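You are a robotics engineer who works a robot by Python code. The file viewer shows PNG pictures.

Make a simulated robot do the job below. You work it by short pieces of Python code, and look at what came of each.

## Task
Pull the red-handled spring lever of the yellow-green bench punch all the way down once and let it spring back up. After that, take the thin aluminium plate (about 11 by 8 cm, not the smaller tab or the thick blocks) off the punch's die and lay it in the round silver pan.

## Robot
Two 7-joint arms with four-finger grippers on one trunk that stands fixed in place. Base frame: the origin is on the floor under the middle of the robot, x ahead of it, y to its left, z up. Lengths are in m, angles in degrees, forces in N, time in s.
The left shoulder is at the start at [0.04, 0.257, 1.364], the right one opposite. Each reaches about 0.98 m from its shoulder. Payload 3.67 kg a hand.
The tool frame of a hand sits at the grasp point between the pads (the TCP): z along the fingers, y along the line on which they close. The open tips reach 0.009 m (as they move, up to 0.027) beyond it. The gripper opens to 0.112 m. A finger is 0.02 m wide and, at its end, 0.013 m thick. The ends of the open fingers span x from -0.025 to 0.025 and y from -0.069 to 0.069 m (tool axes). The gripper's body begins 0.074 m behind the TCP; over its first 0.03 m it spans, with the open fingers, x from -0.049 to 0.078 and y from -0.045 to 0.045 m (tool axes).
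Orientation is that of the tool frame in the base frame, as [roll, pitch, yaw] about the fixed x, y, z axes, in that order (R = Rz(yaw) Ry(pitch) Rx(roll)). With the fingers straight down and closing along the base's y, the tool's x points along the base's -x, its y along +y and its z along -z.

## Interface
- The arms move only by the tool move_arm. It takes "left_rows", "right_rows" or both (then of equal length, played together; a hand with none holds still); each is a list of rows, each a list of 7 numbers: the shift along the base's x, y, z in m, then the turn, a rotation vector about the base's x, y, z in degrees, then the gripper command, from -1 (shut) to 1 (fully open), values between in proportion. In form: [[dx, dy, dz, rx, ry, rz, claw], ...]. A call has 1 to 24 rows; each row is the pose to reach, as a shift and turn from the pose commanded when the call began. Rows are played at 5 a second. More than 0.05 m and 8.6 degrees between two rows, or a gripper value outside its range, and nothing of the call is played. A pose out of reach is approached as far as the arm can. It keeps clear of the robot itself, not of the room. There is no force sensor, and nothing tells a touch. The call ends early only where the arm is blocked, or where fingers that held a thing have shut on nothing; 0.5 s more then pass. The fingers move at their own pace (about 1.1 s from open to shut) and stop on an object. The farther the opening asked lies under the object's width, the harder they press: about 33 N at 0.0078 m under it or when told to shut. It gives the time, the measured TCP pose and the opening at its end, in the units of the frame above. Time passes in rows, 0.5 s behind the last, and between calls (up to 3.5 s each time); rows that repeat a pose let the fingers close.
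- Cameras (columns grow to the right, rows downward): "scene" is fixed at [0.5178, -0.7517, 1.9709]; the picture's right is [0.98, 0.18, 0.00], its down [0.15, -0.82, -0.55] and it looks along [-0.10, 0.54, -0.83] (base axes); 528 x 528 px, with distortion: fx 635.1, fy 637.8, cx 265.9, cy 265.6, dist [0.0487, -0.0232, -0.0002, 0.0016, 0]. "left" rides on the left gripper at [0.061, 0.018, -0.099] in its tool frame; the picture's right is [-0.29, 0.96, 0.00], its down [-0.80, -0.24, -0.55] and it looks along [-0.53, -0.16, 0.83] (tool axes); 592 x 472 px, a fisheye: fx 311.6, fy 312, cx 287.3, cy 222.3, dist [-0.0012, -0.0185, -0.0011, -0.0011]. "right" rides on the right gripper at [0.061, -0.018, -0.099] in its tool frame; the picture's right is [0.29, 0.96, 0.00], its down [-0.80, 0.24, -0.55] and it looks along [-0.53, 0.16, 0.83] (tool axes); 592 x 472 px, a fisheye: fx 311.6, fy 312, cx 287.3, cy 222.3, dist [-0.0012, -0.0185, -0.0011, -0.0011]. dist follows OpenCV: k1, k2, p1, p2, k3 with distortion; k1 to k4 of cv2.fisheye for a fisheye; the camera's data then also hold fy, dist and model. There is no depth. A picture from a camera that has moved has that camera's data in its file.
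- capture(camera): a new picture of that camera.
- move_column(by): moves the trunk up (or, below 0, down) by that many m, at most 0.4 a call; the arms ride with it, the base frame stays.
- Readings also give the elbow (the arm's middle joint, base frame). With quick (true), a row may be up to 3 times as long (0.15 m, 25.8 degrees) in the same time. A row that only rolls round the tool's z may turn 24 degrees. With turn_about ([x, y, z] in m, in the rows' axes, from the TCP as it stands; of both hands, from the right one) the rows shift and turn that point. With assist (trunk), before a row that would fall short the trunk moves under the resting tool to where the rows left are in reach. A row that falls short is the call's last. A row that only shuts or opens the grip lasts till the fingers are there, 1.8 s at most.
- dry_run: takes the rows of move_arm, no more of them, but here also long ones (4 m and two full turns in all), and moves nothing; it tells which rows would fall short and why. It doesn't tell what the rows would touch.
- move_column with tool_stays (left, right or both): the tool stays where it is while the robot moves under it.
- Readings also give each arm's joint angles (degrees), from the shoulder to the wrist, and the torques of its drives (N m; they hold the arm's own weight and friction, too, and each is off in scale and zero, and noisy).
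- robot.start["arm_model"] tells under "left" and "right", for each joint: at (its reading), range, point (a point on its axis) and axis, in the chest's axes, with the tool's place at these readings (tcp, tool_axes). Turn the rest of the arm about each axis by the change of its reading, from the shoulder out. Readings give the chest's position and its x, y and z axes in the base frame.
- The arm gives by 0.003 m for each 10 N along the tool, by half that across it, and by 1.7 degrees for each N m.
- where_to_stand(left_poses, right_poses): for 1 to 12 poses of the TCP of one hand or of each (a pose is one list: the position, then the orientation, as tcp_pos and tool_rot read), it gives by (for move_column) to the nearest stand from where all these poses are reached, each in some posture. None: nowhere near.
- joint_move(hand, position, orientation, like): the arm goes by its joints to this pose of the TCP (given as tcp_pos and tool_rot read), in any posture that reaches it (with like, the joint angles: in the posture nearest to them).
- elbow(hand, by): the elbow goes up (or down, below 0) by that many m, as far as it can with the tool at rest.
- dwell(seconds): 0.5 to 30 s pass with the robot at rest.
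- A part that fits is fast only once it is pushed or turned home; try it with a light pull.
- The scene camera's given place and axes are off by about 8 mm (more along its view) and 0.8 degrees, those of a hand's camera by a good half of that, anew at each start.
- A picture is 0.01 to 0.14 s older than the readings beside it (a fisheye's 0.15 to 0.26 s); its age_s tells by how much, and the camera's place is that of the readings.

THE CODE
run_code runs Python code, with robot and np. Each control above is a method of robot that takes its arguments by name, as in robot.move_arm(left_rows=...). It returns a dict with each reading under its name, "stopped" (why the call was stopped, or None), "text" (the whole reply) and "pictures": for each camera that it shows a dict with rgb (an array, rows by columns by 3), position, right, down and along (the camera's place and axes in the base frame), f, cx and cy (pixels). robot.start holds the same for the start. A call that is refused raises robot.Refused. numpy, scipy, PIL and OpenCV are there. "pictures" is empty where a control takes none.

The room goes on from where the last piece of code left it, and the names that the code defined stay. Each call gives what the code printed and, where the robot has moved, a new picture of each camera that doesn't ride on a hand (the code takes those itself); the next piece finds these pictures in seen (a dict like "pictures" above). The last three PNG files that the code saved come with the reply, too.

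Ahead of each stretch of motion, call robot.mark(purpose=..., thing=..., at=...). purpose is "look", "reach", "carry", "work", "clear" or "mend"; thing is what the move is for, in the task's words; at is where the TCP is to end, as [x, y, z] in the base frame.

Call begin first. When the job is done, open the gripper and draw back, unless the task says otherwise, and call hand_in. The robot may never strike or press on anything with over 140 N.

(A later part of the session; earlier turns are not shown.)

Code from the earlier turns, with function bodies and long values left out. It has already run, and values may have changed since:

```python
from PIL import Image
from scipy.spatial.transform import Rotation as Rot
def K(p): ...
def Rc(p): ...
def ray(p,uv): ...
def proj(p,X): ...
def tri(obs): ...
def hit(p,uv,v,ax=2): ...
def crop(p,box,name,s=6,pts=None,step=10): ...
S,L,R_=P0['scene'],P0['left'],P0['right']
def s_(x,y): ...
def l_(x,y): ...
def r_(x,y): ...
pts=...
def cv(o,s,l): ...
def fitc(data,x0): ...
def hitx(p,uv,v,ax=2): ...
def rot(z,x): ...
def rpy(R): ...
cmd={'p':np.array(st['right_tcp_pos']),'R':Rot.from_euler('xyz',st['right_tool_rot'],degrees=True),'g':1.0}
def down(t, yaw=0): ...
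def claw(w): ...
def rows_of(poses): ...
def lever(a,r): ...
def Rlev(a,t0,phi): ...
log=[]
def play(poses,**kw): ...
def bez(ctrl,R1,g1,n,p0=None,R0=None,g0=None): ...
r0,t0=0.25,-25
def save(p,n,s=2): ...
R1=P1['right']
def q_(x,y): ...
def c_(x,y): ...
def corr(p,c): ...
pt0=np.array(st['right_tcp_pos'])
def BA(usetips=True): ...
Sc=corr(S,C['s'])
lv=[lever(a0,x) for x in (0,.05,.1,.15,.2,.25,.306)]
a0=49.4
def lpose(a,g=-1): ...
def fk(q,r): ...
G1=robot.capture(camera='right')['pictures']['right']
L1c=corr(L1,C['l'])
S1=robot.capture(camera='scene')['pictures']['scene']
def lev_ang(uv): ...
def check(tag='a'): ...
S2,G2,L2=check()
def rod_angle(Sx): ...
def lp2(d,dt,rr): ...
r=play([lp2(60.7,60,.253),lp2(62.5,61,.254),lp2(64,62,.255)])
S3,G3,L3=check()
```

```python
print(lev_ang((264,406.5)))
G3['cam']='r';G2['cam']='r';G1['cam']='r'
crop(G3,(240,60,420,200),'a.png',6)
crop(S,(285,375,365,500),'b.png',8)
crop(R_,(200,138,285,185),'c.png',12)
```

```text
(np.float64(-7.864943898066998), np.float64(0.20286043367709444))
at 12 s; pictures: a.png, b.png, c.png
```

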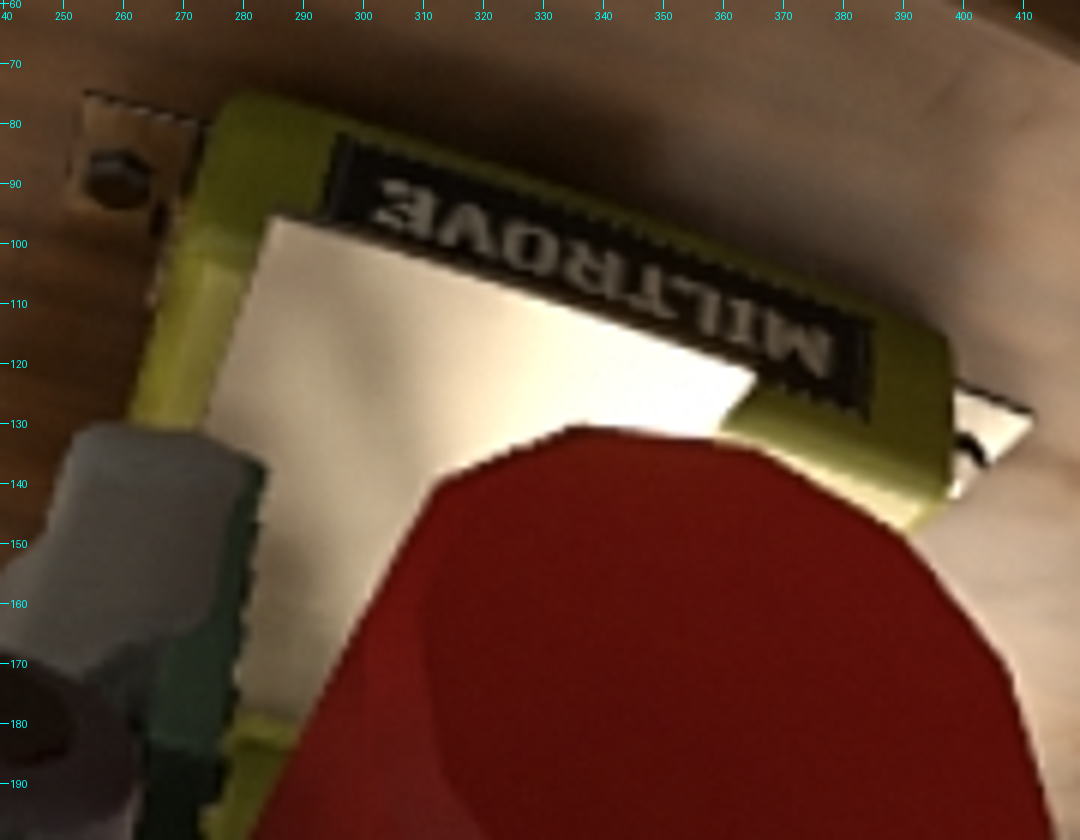

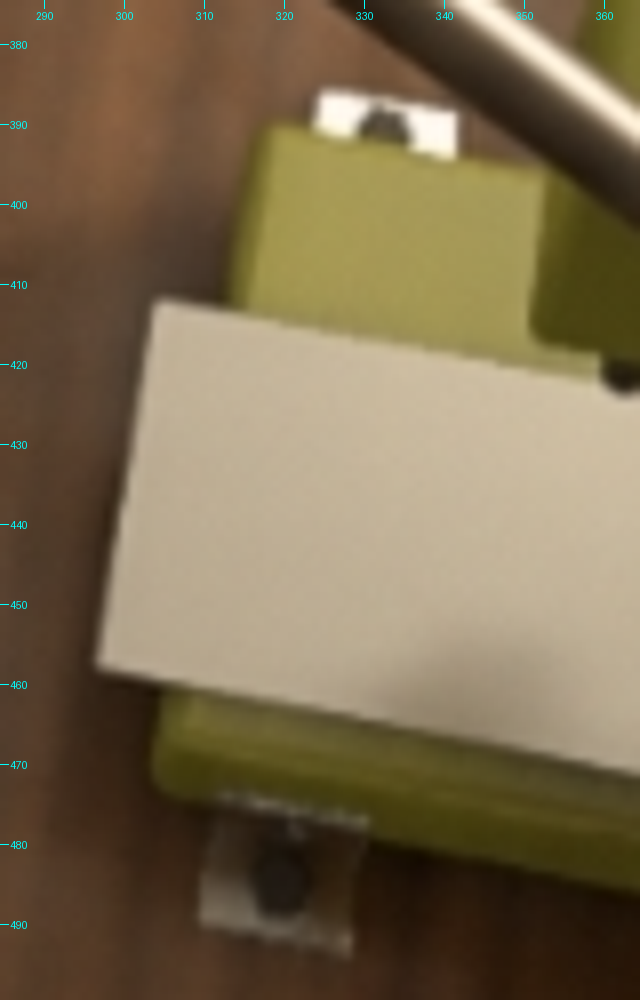

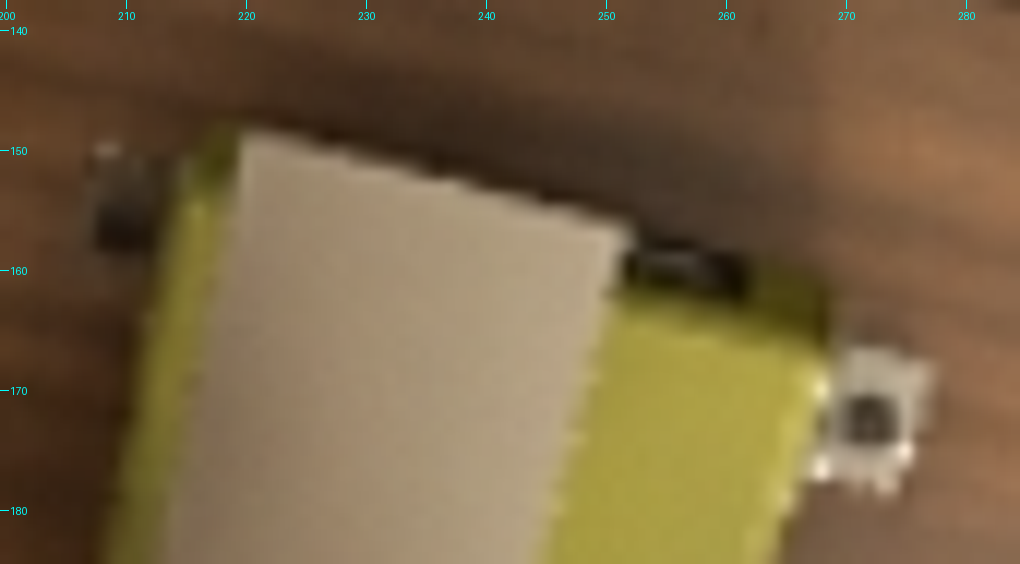

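```python
def g_(x,y): return (240+x/6-.5,60+y/6-.5)
def s8(x,y): return (285+x/8-.5,375+y/8-.5)
def r12(x,y): return (200+x/12-.5,138+y/12-.5)
pts['plate_nearL'].append((G3,g_(757,372)))
pts['plate_nearR'].append((G3,g_(271,216)))
pts['bolt_nearR'].append((G3,g_(117,180)))
pts['footL']=[(G3,g_(1034,417)),(S,s8(318,89)),(R_,r12(936,367)),(R1,q_(667,219))]
pts['footR']=[(G3,g_(82,94)),(S,s8(198,922)),(R_,r12(93,147))]
pts['baseFL']=[(G3,g_(945,505)),(S,s8(272,125)),(R_,r12(815,360)),(L,l_(424,160)),(R1,q_(628,188))]
pts['baseFR']=[(G3,g_(190,255)),(S,s8(168,725)),(R_,r12(190,195)),(R1,q_(277,92))]
pts['baseBL']=[(R_,r_(634,708)),(L,l_(643,643))]
pts['baseBR']=[(S,s_(922,838)),(R1,q_(128,741))]
pts['headFB_R']=[(S,s_(444,503)),(R_,r_(460,460))]
pts['headFB_L']=[(L,l_(298,480)),(R_,r_(588,489)),(R1,q_(528,362))]
C,W=BA()
```

```text
s [-9.7 -7.2 -8.5] [-0.55 -0.02 -0.65]
l [-3.6  0.   7.8] [-0.13 -0.04  0.48]
r [-6.3 -7.4  3.6] [-0.28 -0.18  0.12]
rms 0.6535969936207826 [ 0.00010703  0.00018032 -0.00017298]
plate_nearL [ 0.5065 -0.3588  0.9208] [0.2, 0.1, 0.4, 0.2]
plate_nearR [ 0.5061 -0.4384  0.9215] [0.1, 0.4, 0.3, 0.4, 0.2]
plate_farR [ 0.6762 -0.4377  0.9218] [0.3, 0.5, 0.8]
bolt_nearL [ 0.5501 -0.2971  0.887 ] [0.3, 0.5, 0.3, 0.2]
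bolt_nearR [ 0.5503 -0.464   0.8847] [0.6, 1.1, 0.3, 0.4]
bolt_farR [ 0.7519 -0.464   0.883 ] [0.5, 0.9, 0.2]
bolt_farL [ 0.7456 -0.2976  0.8914] [0.3, 0.3]
handle_tip [ 0.4494 -0.4257  1.3579] [0.2, 1.1, 0.3]
headtop_backL [ 0.7101 -0.3574  1.1472] [0.6, 0.4, 0.3, 0.7]
headtop_backR [ 0.7097 -0.4033  1.1478] [0.1, 0.9, 0.4]
redcap [ 0.7907 -0.1027  0.9755] [0.2, 0.1, 0.3, 0.5]
brushhole [ 0.7097 -0.0235  0.8973] [0.2, 0.2, 0.3]
card1 [ 0.8515 -0.1131  0.8835] [0.1, 1.4, 1.1]
card2 [ 0.8511 -0.1713  0.8837] [0.1, 0.3, 0.3]
card3 [ 0.9286 -0.1731  0.8883] [0.6, 0.4]
hubface [ 0.649  -0.4409  1.1256] [0.5, 0.4]
spot [ 0.5023 -0.7575  0.869 ] [0.6, 0.5, 1.4]
tablecorner [ 0.4506 -0.7991  0.8685] [0.2, 0.1, 0.3]
footL [ 0.5355 -0.2868  0.8805] [0.2, 0.4, 0.6, 1.1]
footR [ 0.5354 -0.4744  0.88  ] [0.1, 0.1, 0.2]
baseFL [ 0.5253 -0.3132  0.918 ] [0.1, 0.1, 0.5, 0.9, 0.7]
baseFR [ 0.5233 -0.448   0.9195] [0.5, 0.9, 0.6, 0.6]
baseBL [ 0.7848 -0.3134  0.9215] [0.3, 0.3]
baseBR [ 0.7895 -0.4468  0.9154] [0.1, 0.1]
headFB_R [ 0.5749 -0.4046  1.0671] [0.0, 0.1]
headFB_L [ 0.5767 -0.3587  1.0614] [0.7, 0.3, 0.8]
at 12 s; pictures: none, as the robot has not moved
```

```python
pm=np.array(r['right_tcp_pos']); pm[1]=-0.426; pv=np.array([0.647,-0.426,1.125])
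def back(phi,g): 
    Q=Rot.from_euler('y',phi,degrees=True); return (pv+Q.apply(pm-pv),down(38.2-phi),g)
ps=[back(x,-1) for x in (-1,2,6.5,12,18,24,30,36,41.5,46,49.5,52)]+[back(54,claw(0.04)),back(56,claw(0.055)),back(57.5,claw(0.065)),back(58.5,claw(0.07))]
print(ps[-1][0],robot.dry_run(right_rows=rows_of(ps))['text'])
robot.mark(purpose='work',thing='red-handled spring lever',at=ps[-1][0].tolist())
r=play(ps)
G4=robot.capture(camera='right')['pictures']['right'];L4=robot.capture(camera='left')['pictures']['left'];S4=robot.capture(camera='scene')['pictures']['scene']
save(G4,'a.png');crop(L4,(140,140,280,310),'b.png',6);crop(S4,(240,290,520,528),'c.png',4,pts=proj(Sc,lv))
```

```text
[ 0.47388373 -0.426       1.31352853] right hand would fall short: row 2, 3 (row 2: joint 4 at its end (1 is at the shoulder); short by 0.014 m and 3.0 degrees; another posture of the arm reaches the last pose; with assist the robot looks for a place from which the rows are in reach)
stopped: None | cmd [ 0.4739 -0.426   1.3135] [180.  -20.3 180. ] | tcp [0.3952, -0.4257, 1.0771] [-179.7, 39.7, -179.6] w 0.0269
 q [-47.9, 39.8, 38.5, 144.6, -135.0, 65.3, -164.7] tau [-1.01, 7.02, 7.11, 2.12, -0.42, 0.64, -0.18]
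at 13 s; pictures: scene, a.png, b.png, c.png
```

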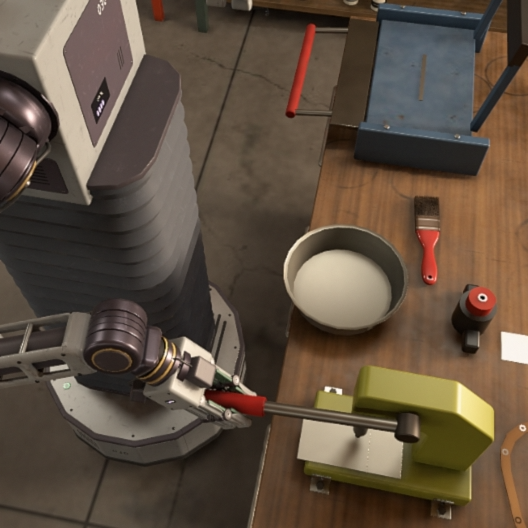

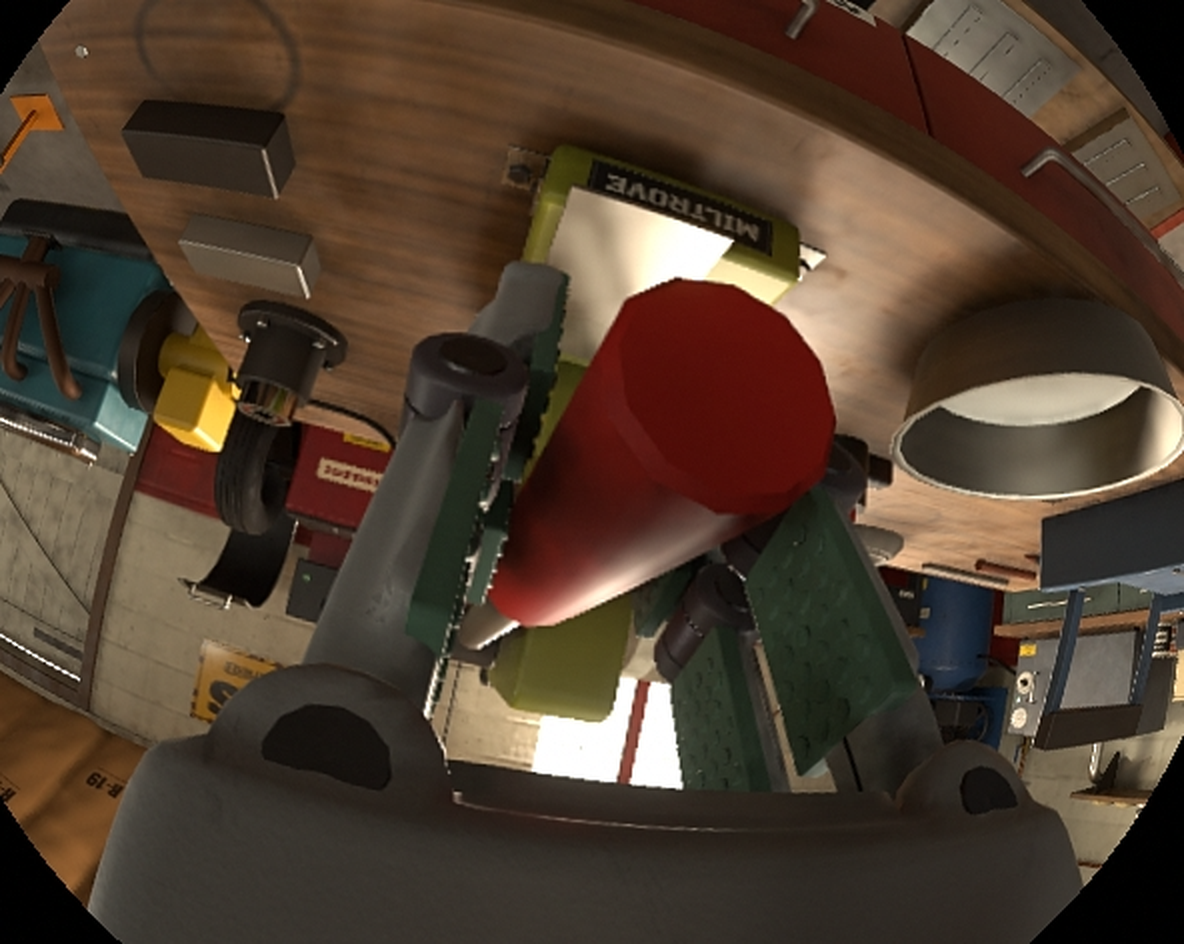

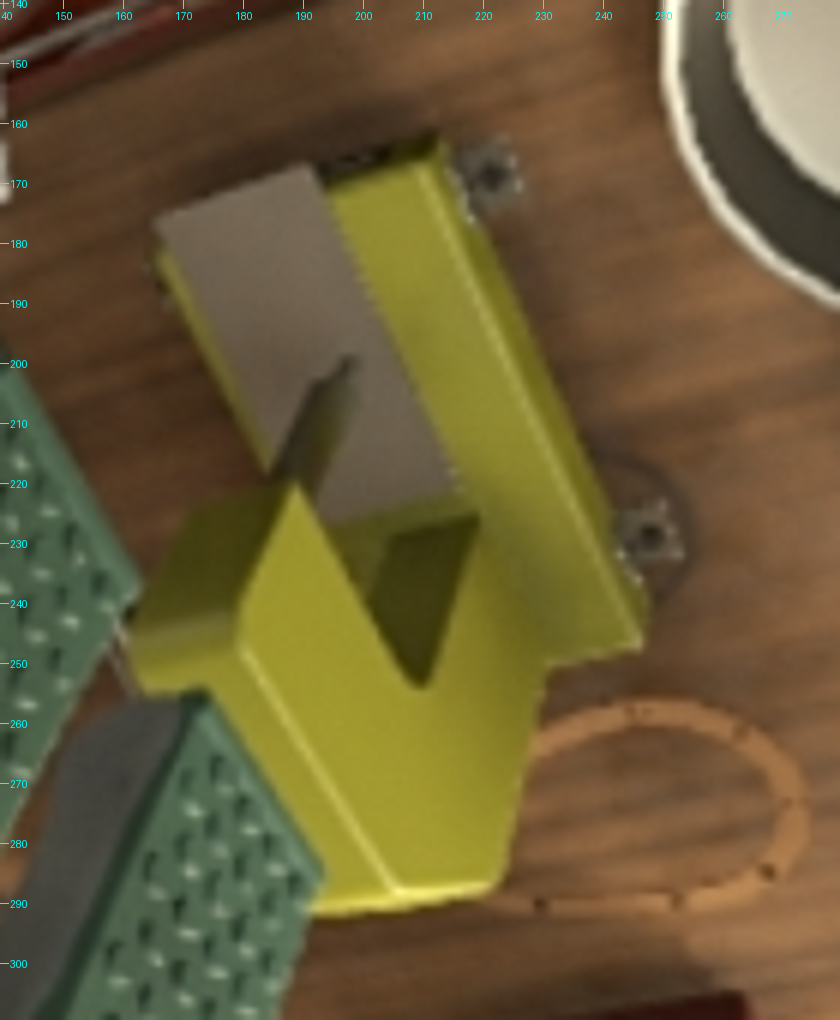

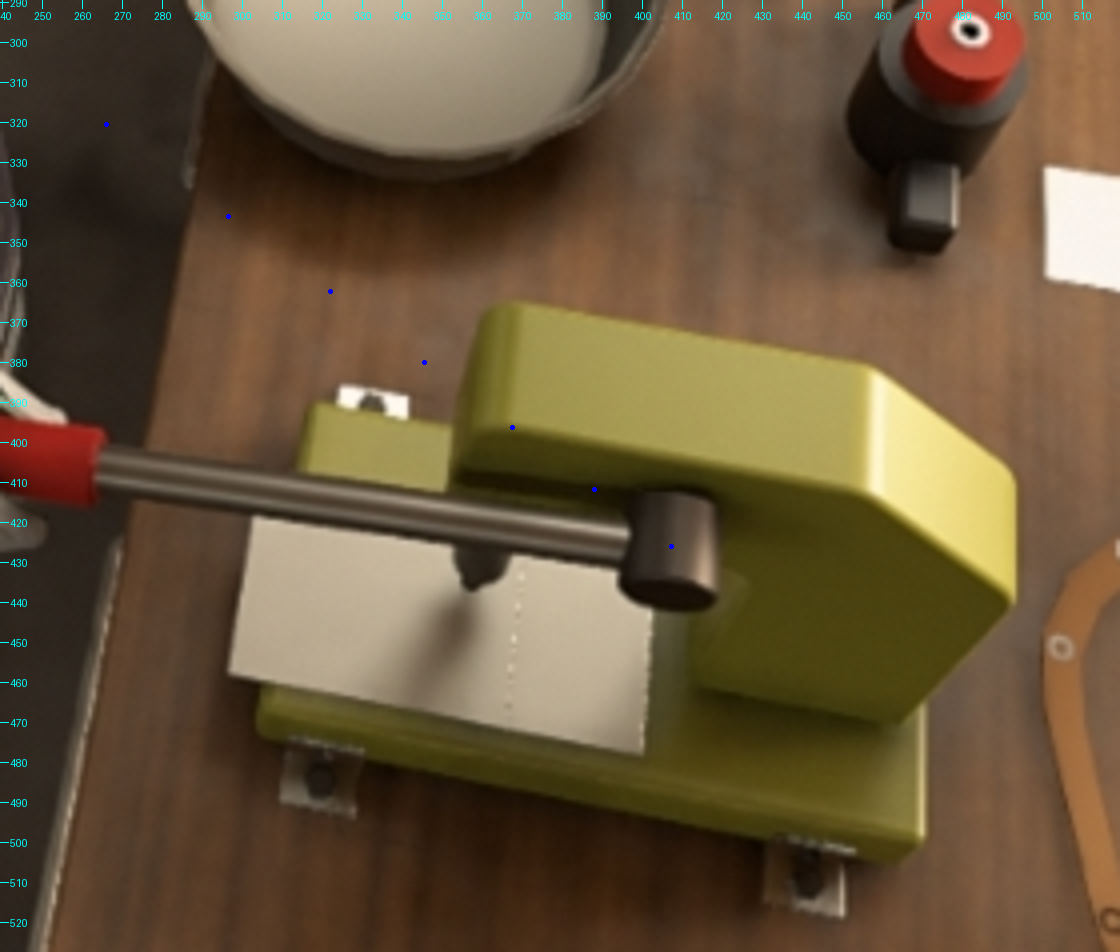

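```python
print(r['text'])
print({k:v for k,v in r.items() if k not in('text','pictures')})
print(log[-2]['text'])
print(log[-3]['text'])
```

```text
t: 13.3
left_tcp_pos: [0.347, -0.0537, 1.5334]
left_tool_rot: [179.9, -0.1, -179.9]
left_gripper_width: 0.112
left_joint angles: [129.9, 13.8, -75.8, 88.0, -49.1, 111.0, -92.8]
left_joint torques: [16.0, 9.24, 10.35, -7.51, 0.11, -0.02, 0.07]
left_elbow: [0.3015, 0.3124, 1.5891]
right_tcp_pos: [0.3952, -0.4257, 1.0771]
right_tool_rot: [-179.7, 39.7, -179.6]
right_gripper_width: 0.0269
right_joint angles: [-47.9, 39.8, 38.5, 144.6, -135.0, 65.3, -164.7]
right_joint torques: [-1.01, 7.02, 7.11, 2.12, -0.42, 0.64, -0.18]
right_elbow: [-0.1326, -0.4967, 1.1707]
right hand out of reach, approached as far as the arm can: row 2 (row 2: joint 4 at its end (1 is at the shoulder); short by 0.015 m and 3.0 degrees)
right joints allow a turn about the tool's z of: [170.0, -20.0]
trunk travel left (down, up): [-0.484, 0.03]
chest position: [0.002, 0.0001, 1.3646]
chest axes: [[1.0, 0.0003, -0.0015], [-0.0003, 1.0, 0.0007], [0.0015, -0.0007, 1.0]]
{'stopped': None, 't': 13.3, 'left_tcp_pos': [0.347, -0.0537, 1.5334], 'left_tool_rot': [179.9, -0.1, -179.9], 'left_gripper_width': 0.112, 'left_joint angles': [129.9, 13.8, -75.8, 88.0, -49.1, 111.0, -92.8], 'left_joint torques': [16.0, 9.24, 10.35, -7.51, 0.11, -0.02, 0.07], 'left_elbow': [0.3015, 0.3124, 1.5891], 'right_tcp_pos': [0.3952, -0.4257, 1.0771], 'right_tool_rot': [-179.7, 39.7, -179.6], 'right_gripper_width': 0.0269, 'right_joint angles': [-47.9, 39.8, 38.5, 144.6, -135.0, 65.3, -164.7], 'right_joint torques': [-1.01, 7.02, 7.11, 2.12, -0.42, 0.64, -0.18], 'right_elbow': [-0.1326, -0.4967, 1.1707], 'right hand out of reach, approached as far as the arm can': 'row 2 (row 2: joint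 4 at its end (1 is at the shoulder); short by 0.015 m and 3.0 degrees)', "right joints allow a turn about the tool's z of": [170.0, -20.0], 'trunk travel left (down, up)': [-0.484, 0.03], 'chest position': [0.002, 0.0001, 1.3646], 'chest axes': [[1.0, 0.0003, -0.0015], [-0.0003, 1.0, 0.0007], [0.0015, -0.0007, 1.0]]}
t: 12.5
left_tcp_pos: [0.3463, -0.053, 1.5334]
left_tool_rot: [179.9, -0.1, -179.9]
left_gripper_width: 0.112
left_joint angles: [129.8, 13.8, -75.9, 87.9, -49.2, 111.1, -93.0]
left_joint torques: [15.9, 7.91, 10.28, -7.87, 0.12, 0.08, -0.03]
left_elbow: [0.3055, 0.3107, 1.5918]
right_tcp_pos: [0.3958, -0.4245, 1.0759]
right_tool_rot: [-179.8, 38.7, -179.7]
right_gripper_width: 0.0269
right_joint angles: [-47.2, 40.9, 38.1, 143.9, -134.6, 66.4, -164.1]
right_joint torques: [-3.0, 6.88, 2.41, -0.98, -0.02, 1.15, -0.1]
right_elbow: [-0.1272, -0.5011, 1.1735]
right joints allow a turn about the tool's z of: [180.0, -20.0]
trunk travel left (down, up): [-0.484, 0.03]
chest position: [0.0004, -0.0008, 1.3626]
chest axes: [[1.0, 0.0003, 0.0002], [-0.0003, 1.0, 0.0001], [-0.0002, -0.0001, 1.0]]
t: 11.4
left_tcp_pos: [0.3455, -0.0541, 1.5334]
left_tool_rot: [179.9, 0.0, -179.9]
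left_gripper_width: 0.112
left_joint angles: [129.8, 13.9, -75.9, 88.0, -49.2, 111.0, -92.9]
left_joint torques: [15.96, 9.12, 10.3, -7.85, 0.0, -0.07, 0.03]
left_elbow: [0.3045, 0.3106, 1.5932]
right_tcp_pos: [0.391, -0.4257, 1.092]
right_tool_rot: [-179.6, 34.4, -179.7]
right_gripper_width: 0.0276
right_joint angles: [-41.9, 41.5, 38.6, 144.5, -131.6, 76.3, -164.2]
right_joint torques: [3.74, 9.42, 8.89, 3.35, -0.66, -2.57, -0.2]
right_elbow: [-0.1082, -0.5023, 1.159]
right joints allow a turn about the tool's z of: [360.0, -20.0]
trunk travel left (down, up): [-0.484, 0.03]
chest position: [-0.0003, -0.0005, 1.3626]
chest axes: [[1.0, 0.0, 0.0003], [0.0, 1.0, 0.0013], [-0.0003, -0.0013, 1.0]]
at 13 s; pictures: none, as the robot has not moved
```

```python
print(robot.dry_run(right_rows=[[0,0,0,0,0,0,-1]])['text'])
for d in ([-.005,0,0],[-.01,0,0],[0,0,.008],[0,0,.015]):
    print(d,robot.dry_run(right_rows=[[*d,0,0,0,-1]])['text'])
cmd.update(p=np.array([0.397,-0.4265,1.071]),R=down(39.2),g=-1)
def back2(phi,g,dt,ro):
    Q=Rot.from_euler('y',phi,degrees=True); k=min(1,(phi+1)/6)
    u=Q.apply([-0.99,0,-0.137])
    return (pv+Q.apply(pm-pv),Rot.from_rotvec(-u*ro*k,degrees=True)*down(38.2-phi-dt*k),g)
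seq=[(x,-1) for x in (0.5,3,7,12,18,24,30,36,41.5,46,49.5,52)]+[(54,claw(0.04)),(56,claw(0.055)),(57.5,claw(0.065)),(58.5,claw(0.07))]
for dt,ro in [(0,0),(2,0),(4,0),(6,0),(0,3),(2,2),(3,3)]:
    ps=[back2(x,g,dt,ro) for x,g in seq]
    print(dt,ro,robot.dry_run(right_rows=rows_of(ps))['text'])
```

```text
every row is in reach
[-0.005, 0, 0] right hand would fall short: row 1 (row 1: joint 4 at its end (1 is at the shoulder); short by 0.004 m and 0.0 degrees; the last pose is in reach with the trunk moved by -0.25 m; with assist the robot looks for a place from which the rows are in reach)
[-0.01, 0, 0] right hand would fall short: row 1 (row 1: joint 4 at its end (1 is at the shoulder); short by 0.009 m and 0.0 degrees; the last pose is in reach with the trunk moved by -0.25 m; with assist the robot looks for a place from which the rows are in reach)
[0, 0, 0.008] right hand would fall short: row 1 (row 1: joint 4 at its end (1 is at the shoulder); short by 0.005 m and 0.0 degrees; the last pose is in reach with the trunk moved by -0.25 m; with assist the robot looks for a place from which the rows are in reach)
[0, 0, 0.015] right hand would fall short: row 1 (row 1: joint 4 at its end (1 is at the shoulder); short by 0.009 m and 0.0 degrees; the last pose is in reach with the trunk moved by -0.25 m; with assist the robot looks for a place from which the rows are in reach)
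0 0 right hand would fall short: row 2 (row 2: joint 4 at its end (1 is at the shoulder); short by 0.012 m and 2.0 degrees; another posture of the arm reaches the last pose; with assist the robot looks for a place from which the rows are in reach)
2 0 every row is in reach
4 0 every row is in reach
6 0 every row is in reach
0 3 every row is in reach
2 2 every row is in reach
3 3 every row is in reach
at 13 s; pictures: scene
```

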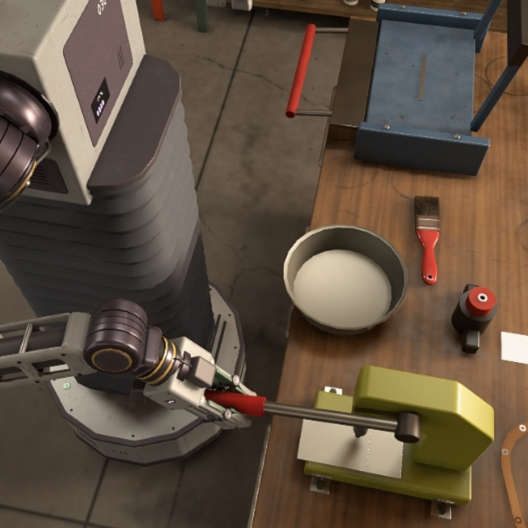

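```python
def go(ps):
    t=robot.dry_run(right_rows=rows_of(ps))['text']
    assert t.startswith('every row'),t
    r=play(ps)
    for k in r:
        if 'reach' in k or 'block' in k: print('!!',k,r[k])
    return r
ps=[back2(x,g,2.5*np.clip((40-x)/20,0,1),2*np.clip((40-x)/20,0,1)) for x,g in seq]
robot.mark(purpose='work',thing='red-handled spring lever',at=ps[-1][0].tolist())
r=go(ps)
G4=robot.capture(camera='right')['pictures']['right'];L4=robot.capture(camera='left')['pictures']['left'];S4=robot.capture(camera='scene')['pictures']['scene']
save(G4,'a.png');crop(L4,(140,140,280,310),'b.png',6);crop(S4,(240,290,520,528),'c.png',4,pts=proj(Sc,lv))
```

```text
stopped: None | cmd [ 0.4739 -0.426   1.3135] [180.  -20.3 180. ] | tcp [0.4741, -0.4259, 1.3154] [179.8, -20.3, 180.0] w 0.0695
 q [-35.6, 118.2, 43.3, 95.0, -58.7, 110.3, -154.7] tau [17.14, 12.06, 13.96, -3.87, 0.02, 0.53, -0.12]
at 17 s; pictures: scene, a.png, b.png, c.png
```

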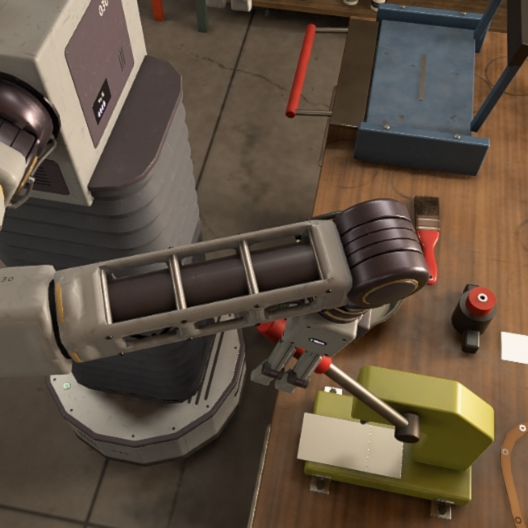

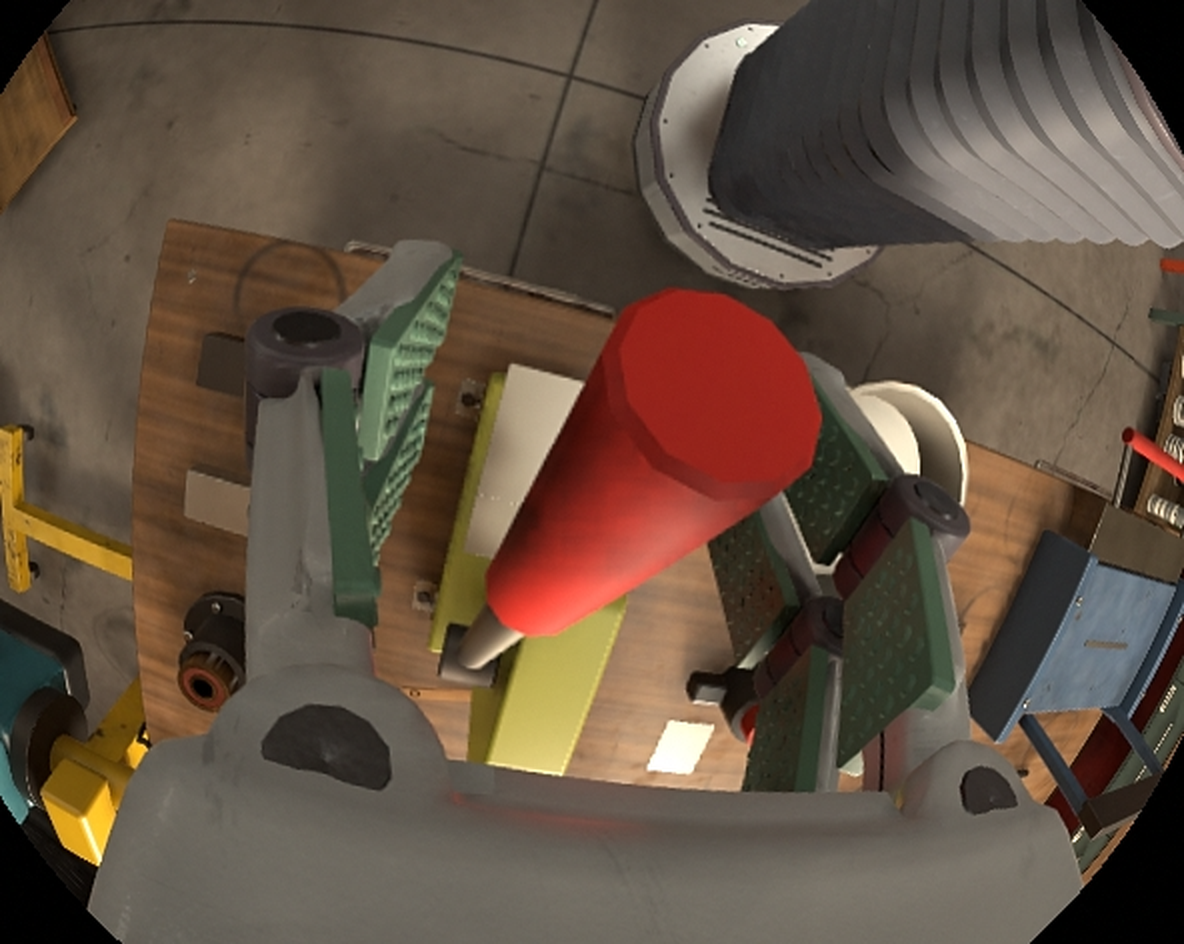

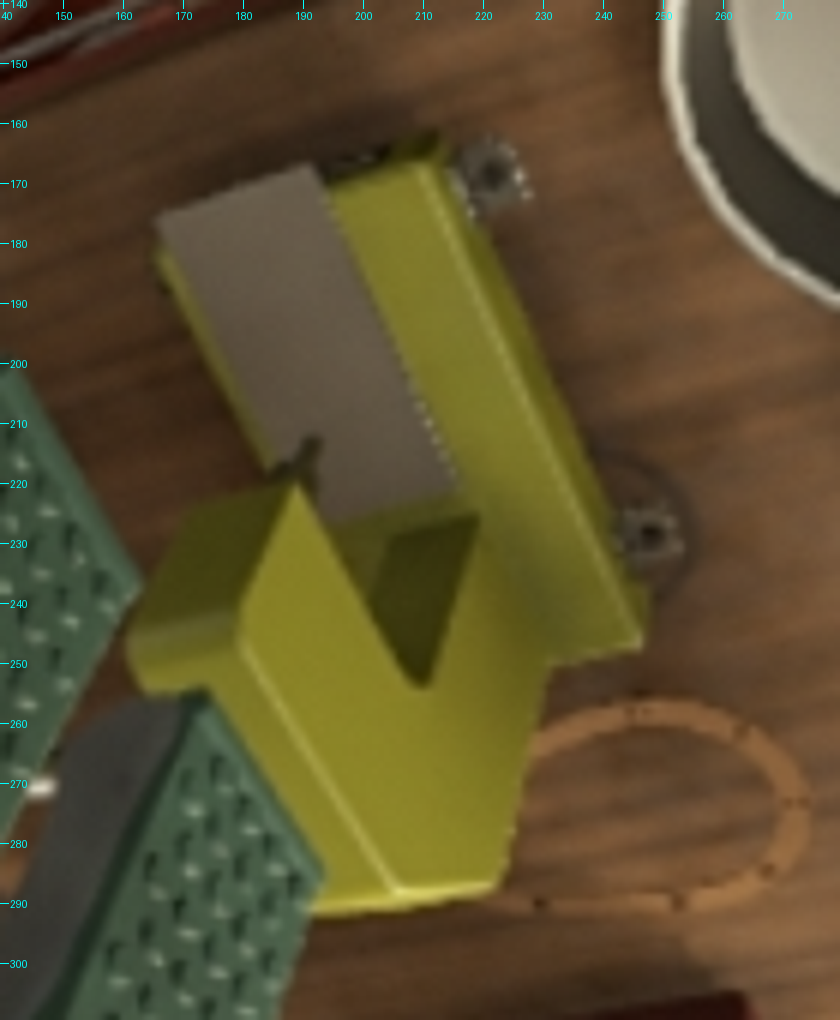

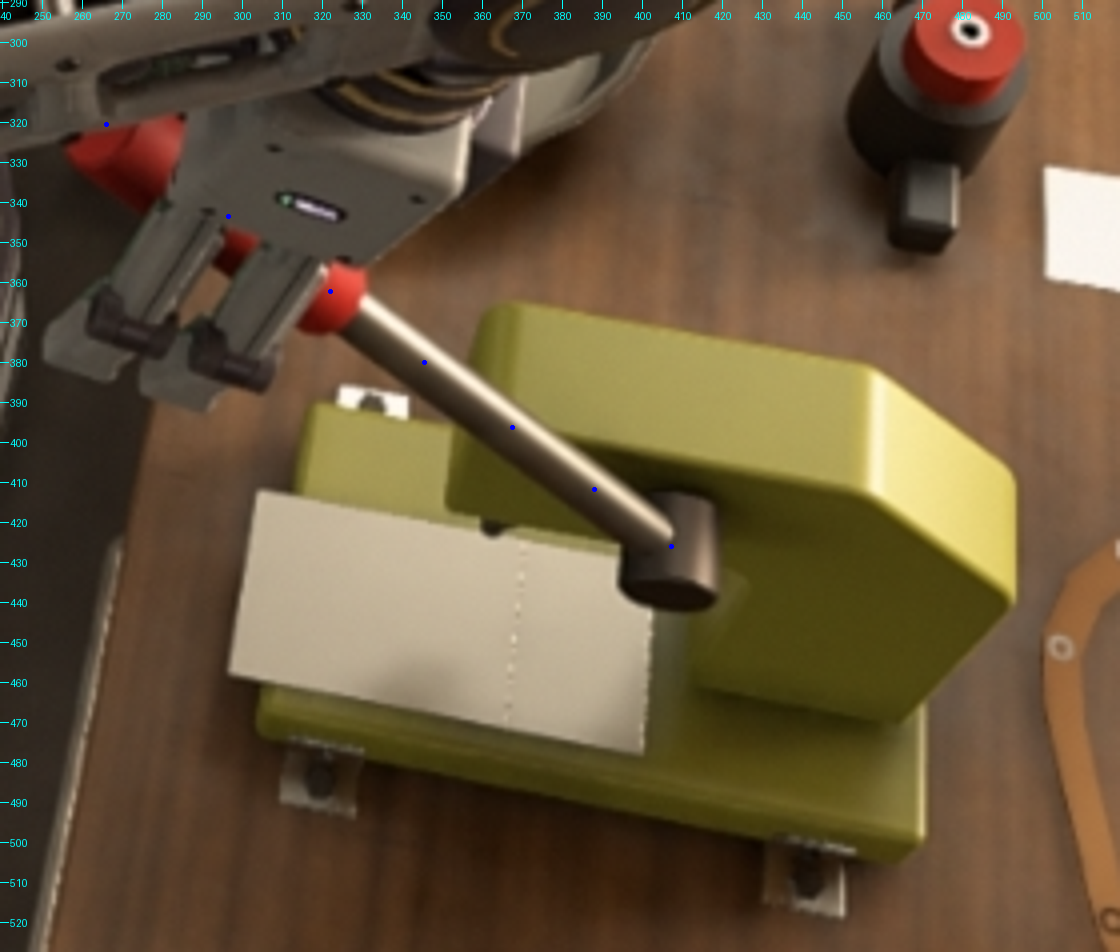

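```python
Sc=corr(S,C['s'])
for y in (-0.345,-0.355,-0.365): print('box',hit(Sc,(139.5,73.1),y,1)-pt0,hit(Sc,(132,38),y,1)-pt0)
# tip extension at 0.0757 opening
r1=log[0];Rm=Rot.from_euler('xyz',r1['right_tool_rot'],degrees=True);p1=np.array(r1['right_tcp_pos']);R1c=corr(R1,C['r'])
for uv,y in [(q_(828,521),.0378),(q_(912,366),.0378),(q_(958,277),.0378),((402,178),.0378),((223,126.5),-.0378)]:
    o,d=ray(R1c,uv);o=Rm.inv().apply(o-p1);d=Rm.inv().apply(d);print((o+d*(y-o[1])/d[1]).round(4))
cmd['p']=cmd['p']+[0.0002,0,0.0012]
from scipy.interpolate import CubicSpline,PchipInterpolator
def spline(way,n,ease=3):
    # way: rows x,y,z,tilt,width
    way=np.array(way,float); s=np.r_[0,np.cumsum(np.linalg.norm(np.diff(way[:,:3],axis=0),axis=1))]
    f=PchipInterpolator(s,way); v=np.minimum(np.minimum(np.arange(1,n+1),np.arange(n,0,-1))/(ease+.0),1.); ss=np.cumsum(v)/v.sum()*s[-1]
    return [(w[:3],down(w[3]),claw(w[4])) for w in f(ss)]
def boxd(X,lo,hi): return np.linalg.norm(np.maximum(np.maximum(np.array(lo)-X,X-np.array(hi)),0),axis=1)
def clear(ps):
    rr=np.linspace(0,.306,60);X=np.array([lever(a0,x) for x in rr]);rad=np.where(rr>.195,.015,.009)
    H=np.array([[.573,y,z] for y in (-.405,-.38,-.357) for z in np.linspace(1.06,1.148,6)]);X=np.r_[X,H];rad=np.r_[rad,np.zeros(len(H))]
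    for p,Rr,g in ps:
        T=Rr.inv().apply(X-p);w=(g+1)*.056/2;Ta=T.copy();Ta[:,1]=abs(Ta[:,1])
        print(p.round(3),round(rpy(Rr)[1]),'fing %.3f body %.3f wrist %.3f'%((boxd(Ta,[-.027,w-.005,-.05],[.027,w+.03,.027])-rad).min(),min((boxd(T,[-.049,-.045,-.104],[.078,.045,-.074])-rad).min(),(boxd(T,[-.065,-.045,-.16],[.085,.045,-.104])-rad).min()),(boxd(T,[-.052,-.052,-.265],[.052,.052,-.16])-rad).min()))
way=[[*cmd['p'],-20.3,.07],[.44,-.426,1.338,-11,.08],[.395,-.425,1.335,0,.09],[.362,-.418,1.28,6,.096],[.365,-.408,1.15,7,.096],[.395,-.402,1.05,6,.096],[.465,-.398,.97,3,.096]]
ps=spline(way,19);clear(ps)
print(robot.dry_run(right_rows=rows_of(ps))['text'])
```

```text
box [ 0.0439 -0.0134  0.0851] [ 0.0436 -0.0134  0.1203]
box [ 0.0484 -0.0234  0.0942] [ 0.0482 -0.0234  0.1285]
box [ 0.053  -0.0334  0.1033] [ 0.0527 -0.0334  0.1367]
[-0.0269  0.0378  0.025 ]
[-0.0066  0.0378  0.0252]
[0.0039 0.0378 0.0255]
[0.0249 0.0378 0.0237]
[ 0.0309 -0.0378  0.0044]
[ 0.467 -0.426  1.323] -18 fing 0.016 body 0.031 wrist 0.117
[ 0.451 -0.426  1.335] -14 fing 0.019 body 0.037 wrist 0.123
[ 0.423 -0.426  1.338] -7 fing 0.022 body 0.035 wrist 0.121
[ 0.395 -0.425  1.335] 0 fing 0.033 body 0.036 wrist 0.122
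[ 0.375 -0.422  1.317] 4 fing 0.049 body 0.032 wrist 0.111
[ 0.362 -0.419  1.286] 6 fing 0.062 body 0.032 wrist 0.091
[ 0.362 -0.416  1.258] 6 fing 0.073 body 0.021 wrist 0.069
[ 0.362 -0.414  1.23 ] 7 fing 0.089 body 0.022 wrist 0.050
[ 0.363 -0.411  1.2  ] 7 fing 0.107 body 0.025 wrist 0.040
[ 0.364 -0.409  1.171] 7 fing 0.125 body 0.031 wrist 0.041
[ 0.366 -0.407  1.142] 7 fing 0.142 body 0.047 wrist 0.043
[ 0.371 -0.406  1.113] 7 fing 0.156 body 0.062 wrist 0.041
[ 0.38  -0.404  1.085] 7 fing 0.163 body 0.073 wrist 0.033
[ 0.391 -0.402  1.058] 6 fing 0.154 body 0.081 wrist 0.032
[ 0.404 -0.401  1.034] 6 fing 0.144 body 0.087 wrist 0.037
[ 0.421 -0.4    1.011] 5 fing 0.129 body 0.093 wrist 0.036
[ 0.442 -0.399  0.99 ] 4 fing 0.110 body 0.074 wrist 0.032
[ 0.457 -0.398  0.976] 3 fing 0.097 body 0.058 wrist 0.027
[ 0.465 -0.398  0.97 ] 3 fing 0.092 body 0.049 wrist 0.027
every row is in reach
at 17 s; pictures: scene
```

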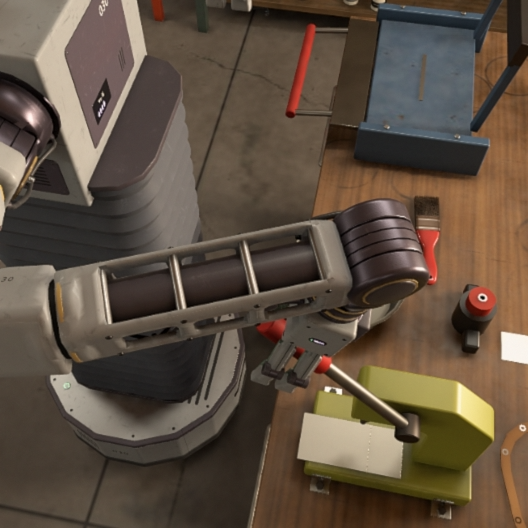

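```python
way[-1]=[.468,-.398,.965,5,.096]
ps=spline(way,20)
robot.mark(purpose='reach',thing='thin aluminium plate',at=[0.492,-0.398,0.935])
r=go(ps); r5=r
G5=robot.capture(camera='right')['pictures']['right'];G5['cam']='r';L5=robot.capture(camera='left')['pictures']['left']
crop(G5,(0,0,592,472),'a.png',2,pts=proj(corr(G5,C['r']),[W[k] for k in ('plate_nearL','plate_nearR','baseFL','baseFR','footL','footR')]),step=50)
save(L5,'b.png')
```

```text
stopped: None | cmd [ 0.468 -0.398  0.965] [180.   5. 180.] | tcp [0.4678, -0.3976, 0.9665] [179.7, 4.9, -179.9] w 0.0959
 q [-52.5, 113.7, 20.1, 114.7, -94.7, 48.8, -137.8] tau [16.45, 7.91, 11.79, -0.49, -0.24, -0.16, -0.16]
at 22 s; pictures: scene, a.png, b.png
```

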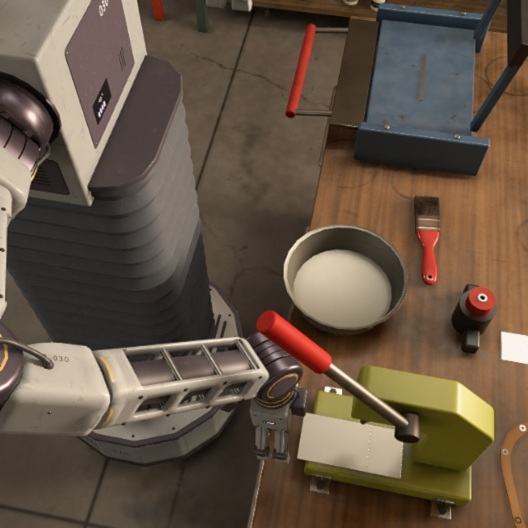

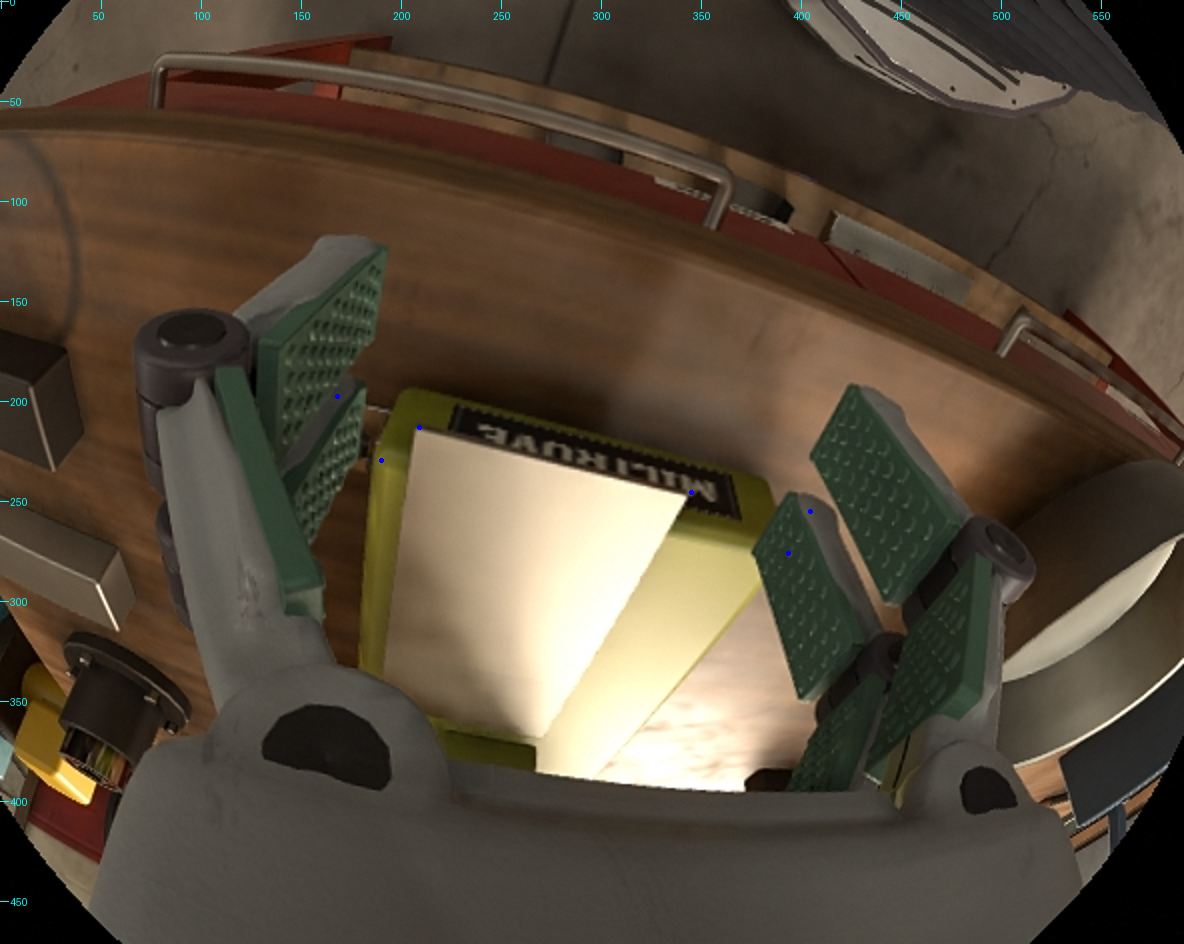

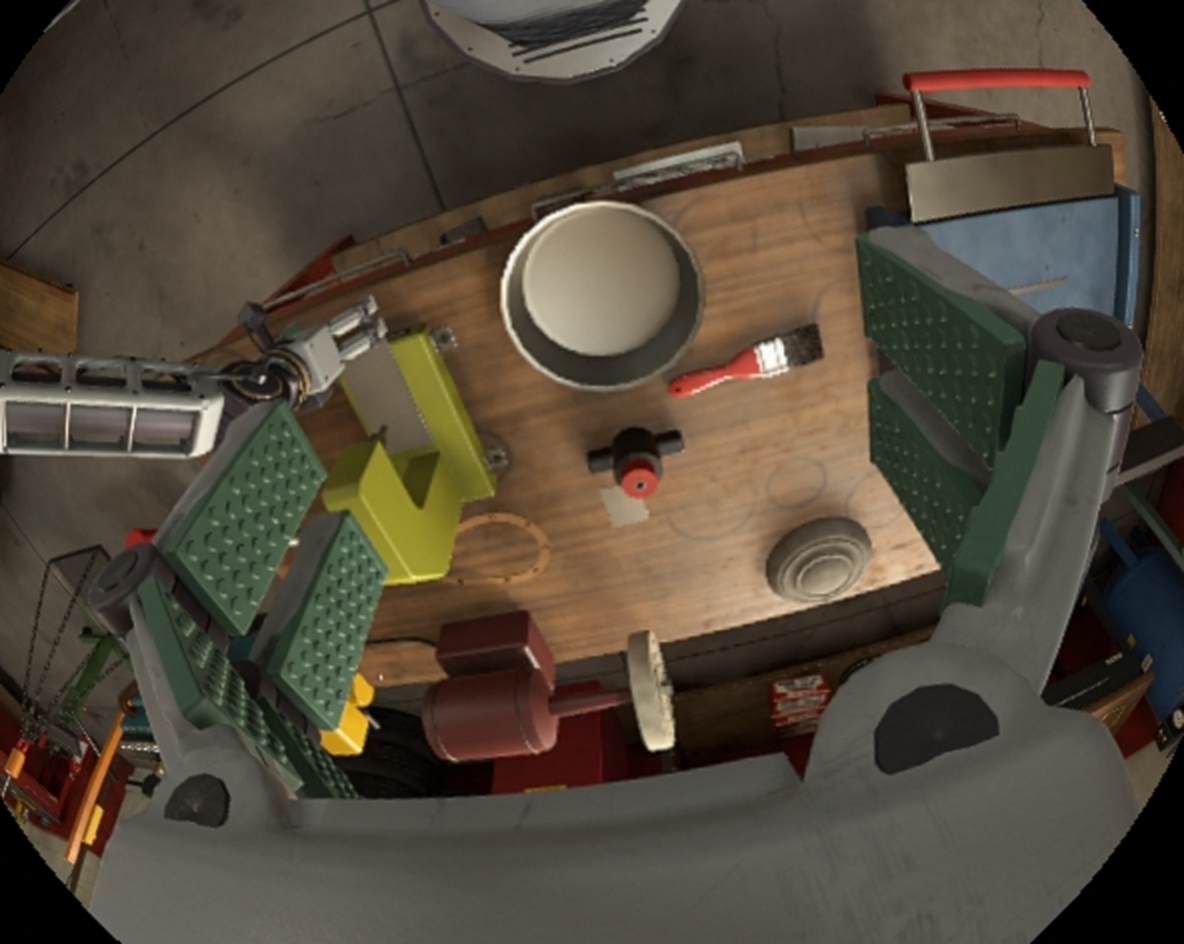

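```python
crop(G5,(170,180,440,300),'a.png',4)
G5c=corr(G5,C['r']);G3c=corr(G3,C['r'])
print('plate',hit(G5c,(207.7,214.7),.921),hit(G5c,(344.5,247.5),.921),hit(G5c,(271,369),.921))
print('label',tri([(G5c,(227.5,202)),(G3c,g_(338,131))]),tri([(G5c,(366.5,238)),(G3c,g_(873,317))]),tri([(G5c,(370.5,259.5)),(G3c,g_(868,421))]))
for x in (.519,.521,.523): print(x,hit(G5c,(227.5,202),x,0),hit(G5c,(370.5,259.5),x,0),hit(G5c,(366.5,238),x,0),'bottom',hit(G5c,(280,207.5),x,0))
Rm=Rot.from_euler('xyz',r5['right_tool_rot'],degrees=True);p1=np.array(r5['right_tcp_pos'])
for uv,y in [((375.5,276),.048),((393,246),.048),((404.7,228),.048),((424,192.3),.048),((193.5,124),-.048),((186.5,170),-.048),((183,191),-.048)]:
    o,d=ray(G5c,uv);o=Rm.inv().apply(o-p1);d=Rm.inv().apply(d);print((o+d*(y-o[1])/d[1]).round(4))
print('scene base front',hit(Sc,s8(232,290),.914),hit(Sc,s8(158,700),.914),'plate',hit(Sc,s8(153,297),.921),hit(Sc,s8(96,666),.921))
S5=robot.capture(camera='scene')['pictures']['scene']
crop(S5,(235,380,345,490),'b.png',8,pts=proj(Sc,[p1+Rm.apply([x,y,.018]) for x in (.025,.005,-.005,-.025) for y in (-.048,-.061)]))
```

```text
plate [ 0.5079 -0.4391  0.921 ] [ 0.5078 -0.3587  0.921 ] [ 0.6836 -0.3582  0.921 ]
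label (array([ 0.5233, -0.431 ,  0.8841]), [0.0007, 0.0007]) (array([ 0.5283, -0.3265,  0.8792]), [0.0007, 0.0007]) (array([ 0.5259, -0.3289,  0.9056]), [0.0001, 0.0001])
0.519 [ 0.519  -0.4313  0.8905] [ 0.519  -0.3341  0.9135] [ 0.519 -0.333  0.892] bottom [ 0.519  -0.3963  0.8823]
0.521 [ 0.521  -0.4314  0.8878] [ 0.521  -0.3326  0.9112] [ 0.521  -0.3315  0.8894] bottom [ 0.521  -0.3958  0.8794]
0.523 [ 0.523  -0.4315  0.8851] [ 0.523  -0.3311  0.9089] [ 0.523  -0.33    0.8867] bottom [ 0.523  -0.3954  0.8766]
[-0.028   0.048   0.0191]
[-0.0084  0.048   0.0197]
[0.0031 0.048  0.0188]
[0.0224 0.048  0.0192]
[ 0.0272 -0.048   0.0076]
[ 0.009  -0.048   0.0084]
[ 0.0006 -0.048   0.0073]
scene base front [ 0.522  -0.3508  0.914 ] [ 0.5197 -0.4407  0.914 ] plate [ 0.5054 -0.3583  0.921 ] [ 0.5059 -0.4384  0.921 ]
at 22 s; pictures: a.png, b.png
```

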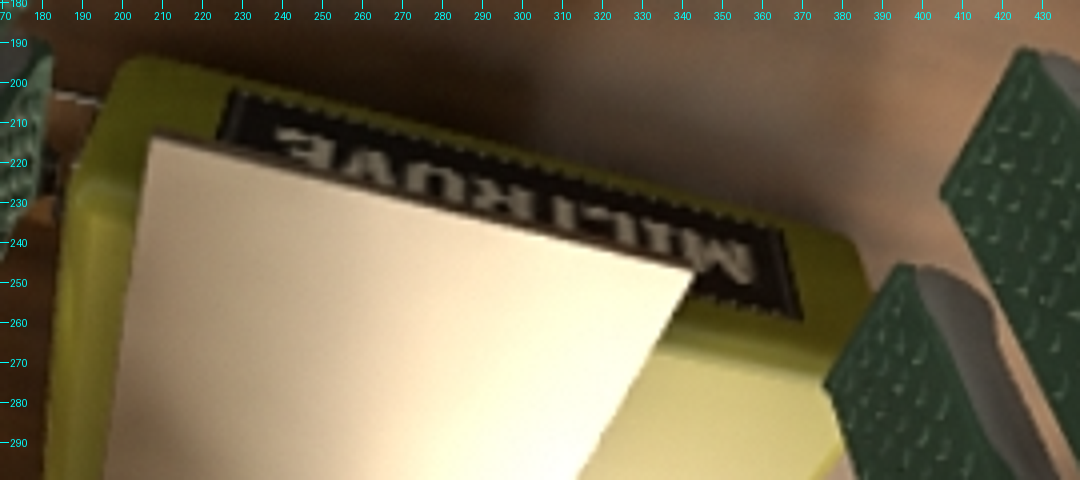

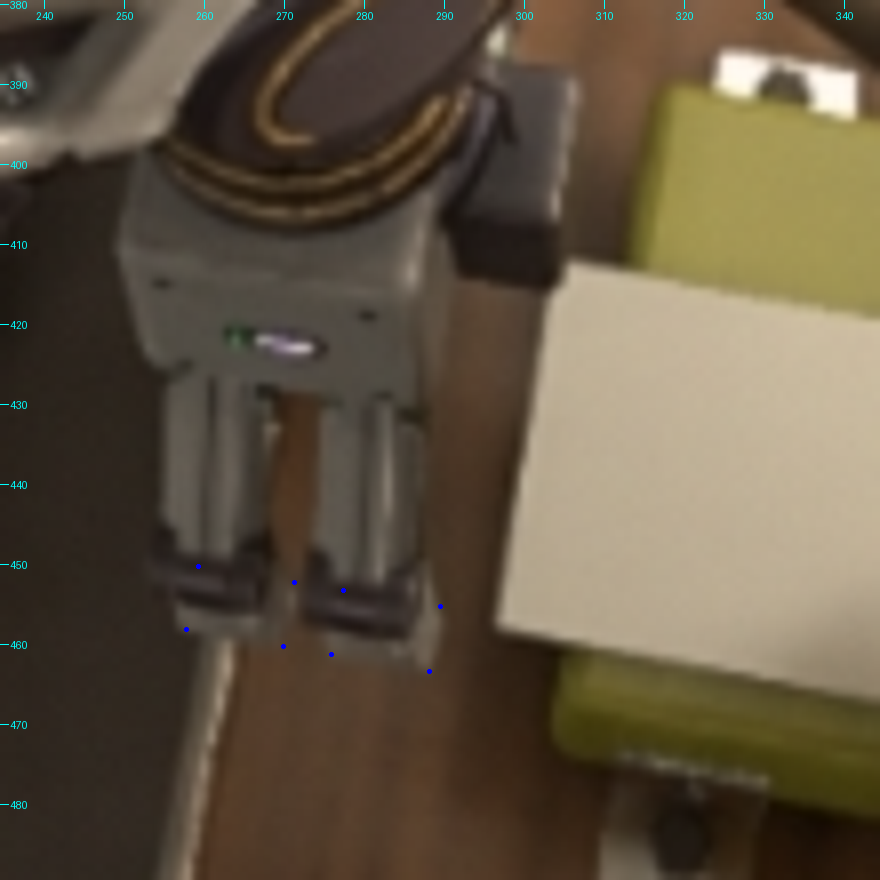

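```python
gp=np.array([0.4925,-0.3988,0.9325])
ps=bez([[0.478,-0.3988,0.94],gp],down(4),claw(0.092),6)
clear(ps[-1:])
robot.mark(purpose='reach',thing='thin aluminium plate',at=gp.tolist())
r=go(ps); r6=r
G6=robot.capture(camera='right')['pictures']['right'];S6=robot.capture(camera='scene')['pictures']['scene']
crop(G6,(120,100,470,350),'a.png',3,step=20)
crop(S6,(255,380,365,490),'b.png',8)
G6c=corr(G6,C['r'])
```

```text
[ 0.492 -0.399  0.932] 4 fing 0.095 body 0.024 wrist 0.036
stopped: None | cmd [ 0.4925 -0.3988  0.9325] [180.   4. 180.] | tcp [0.4925, -0.3981, 0.9332] [179.9, 4.2, -179.9] w 0.0932
 q [-59.3, 123.5, 19.8, 107.3, -88.4, 40.7, -139.0] tau [18.5, 5.72, 10.74, -1.31, -0.11, 0.03, -0.22]
at 23 s; pictures: scene, a.png, b.png
```

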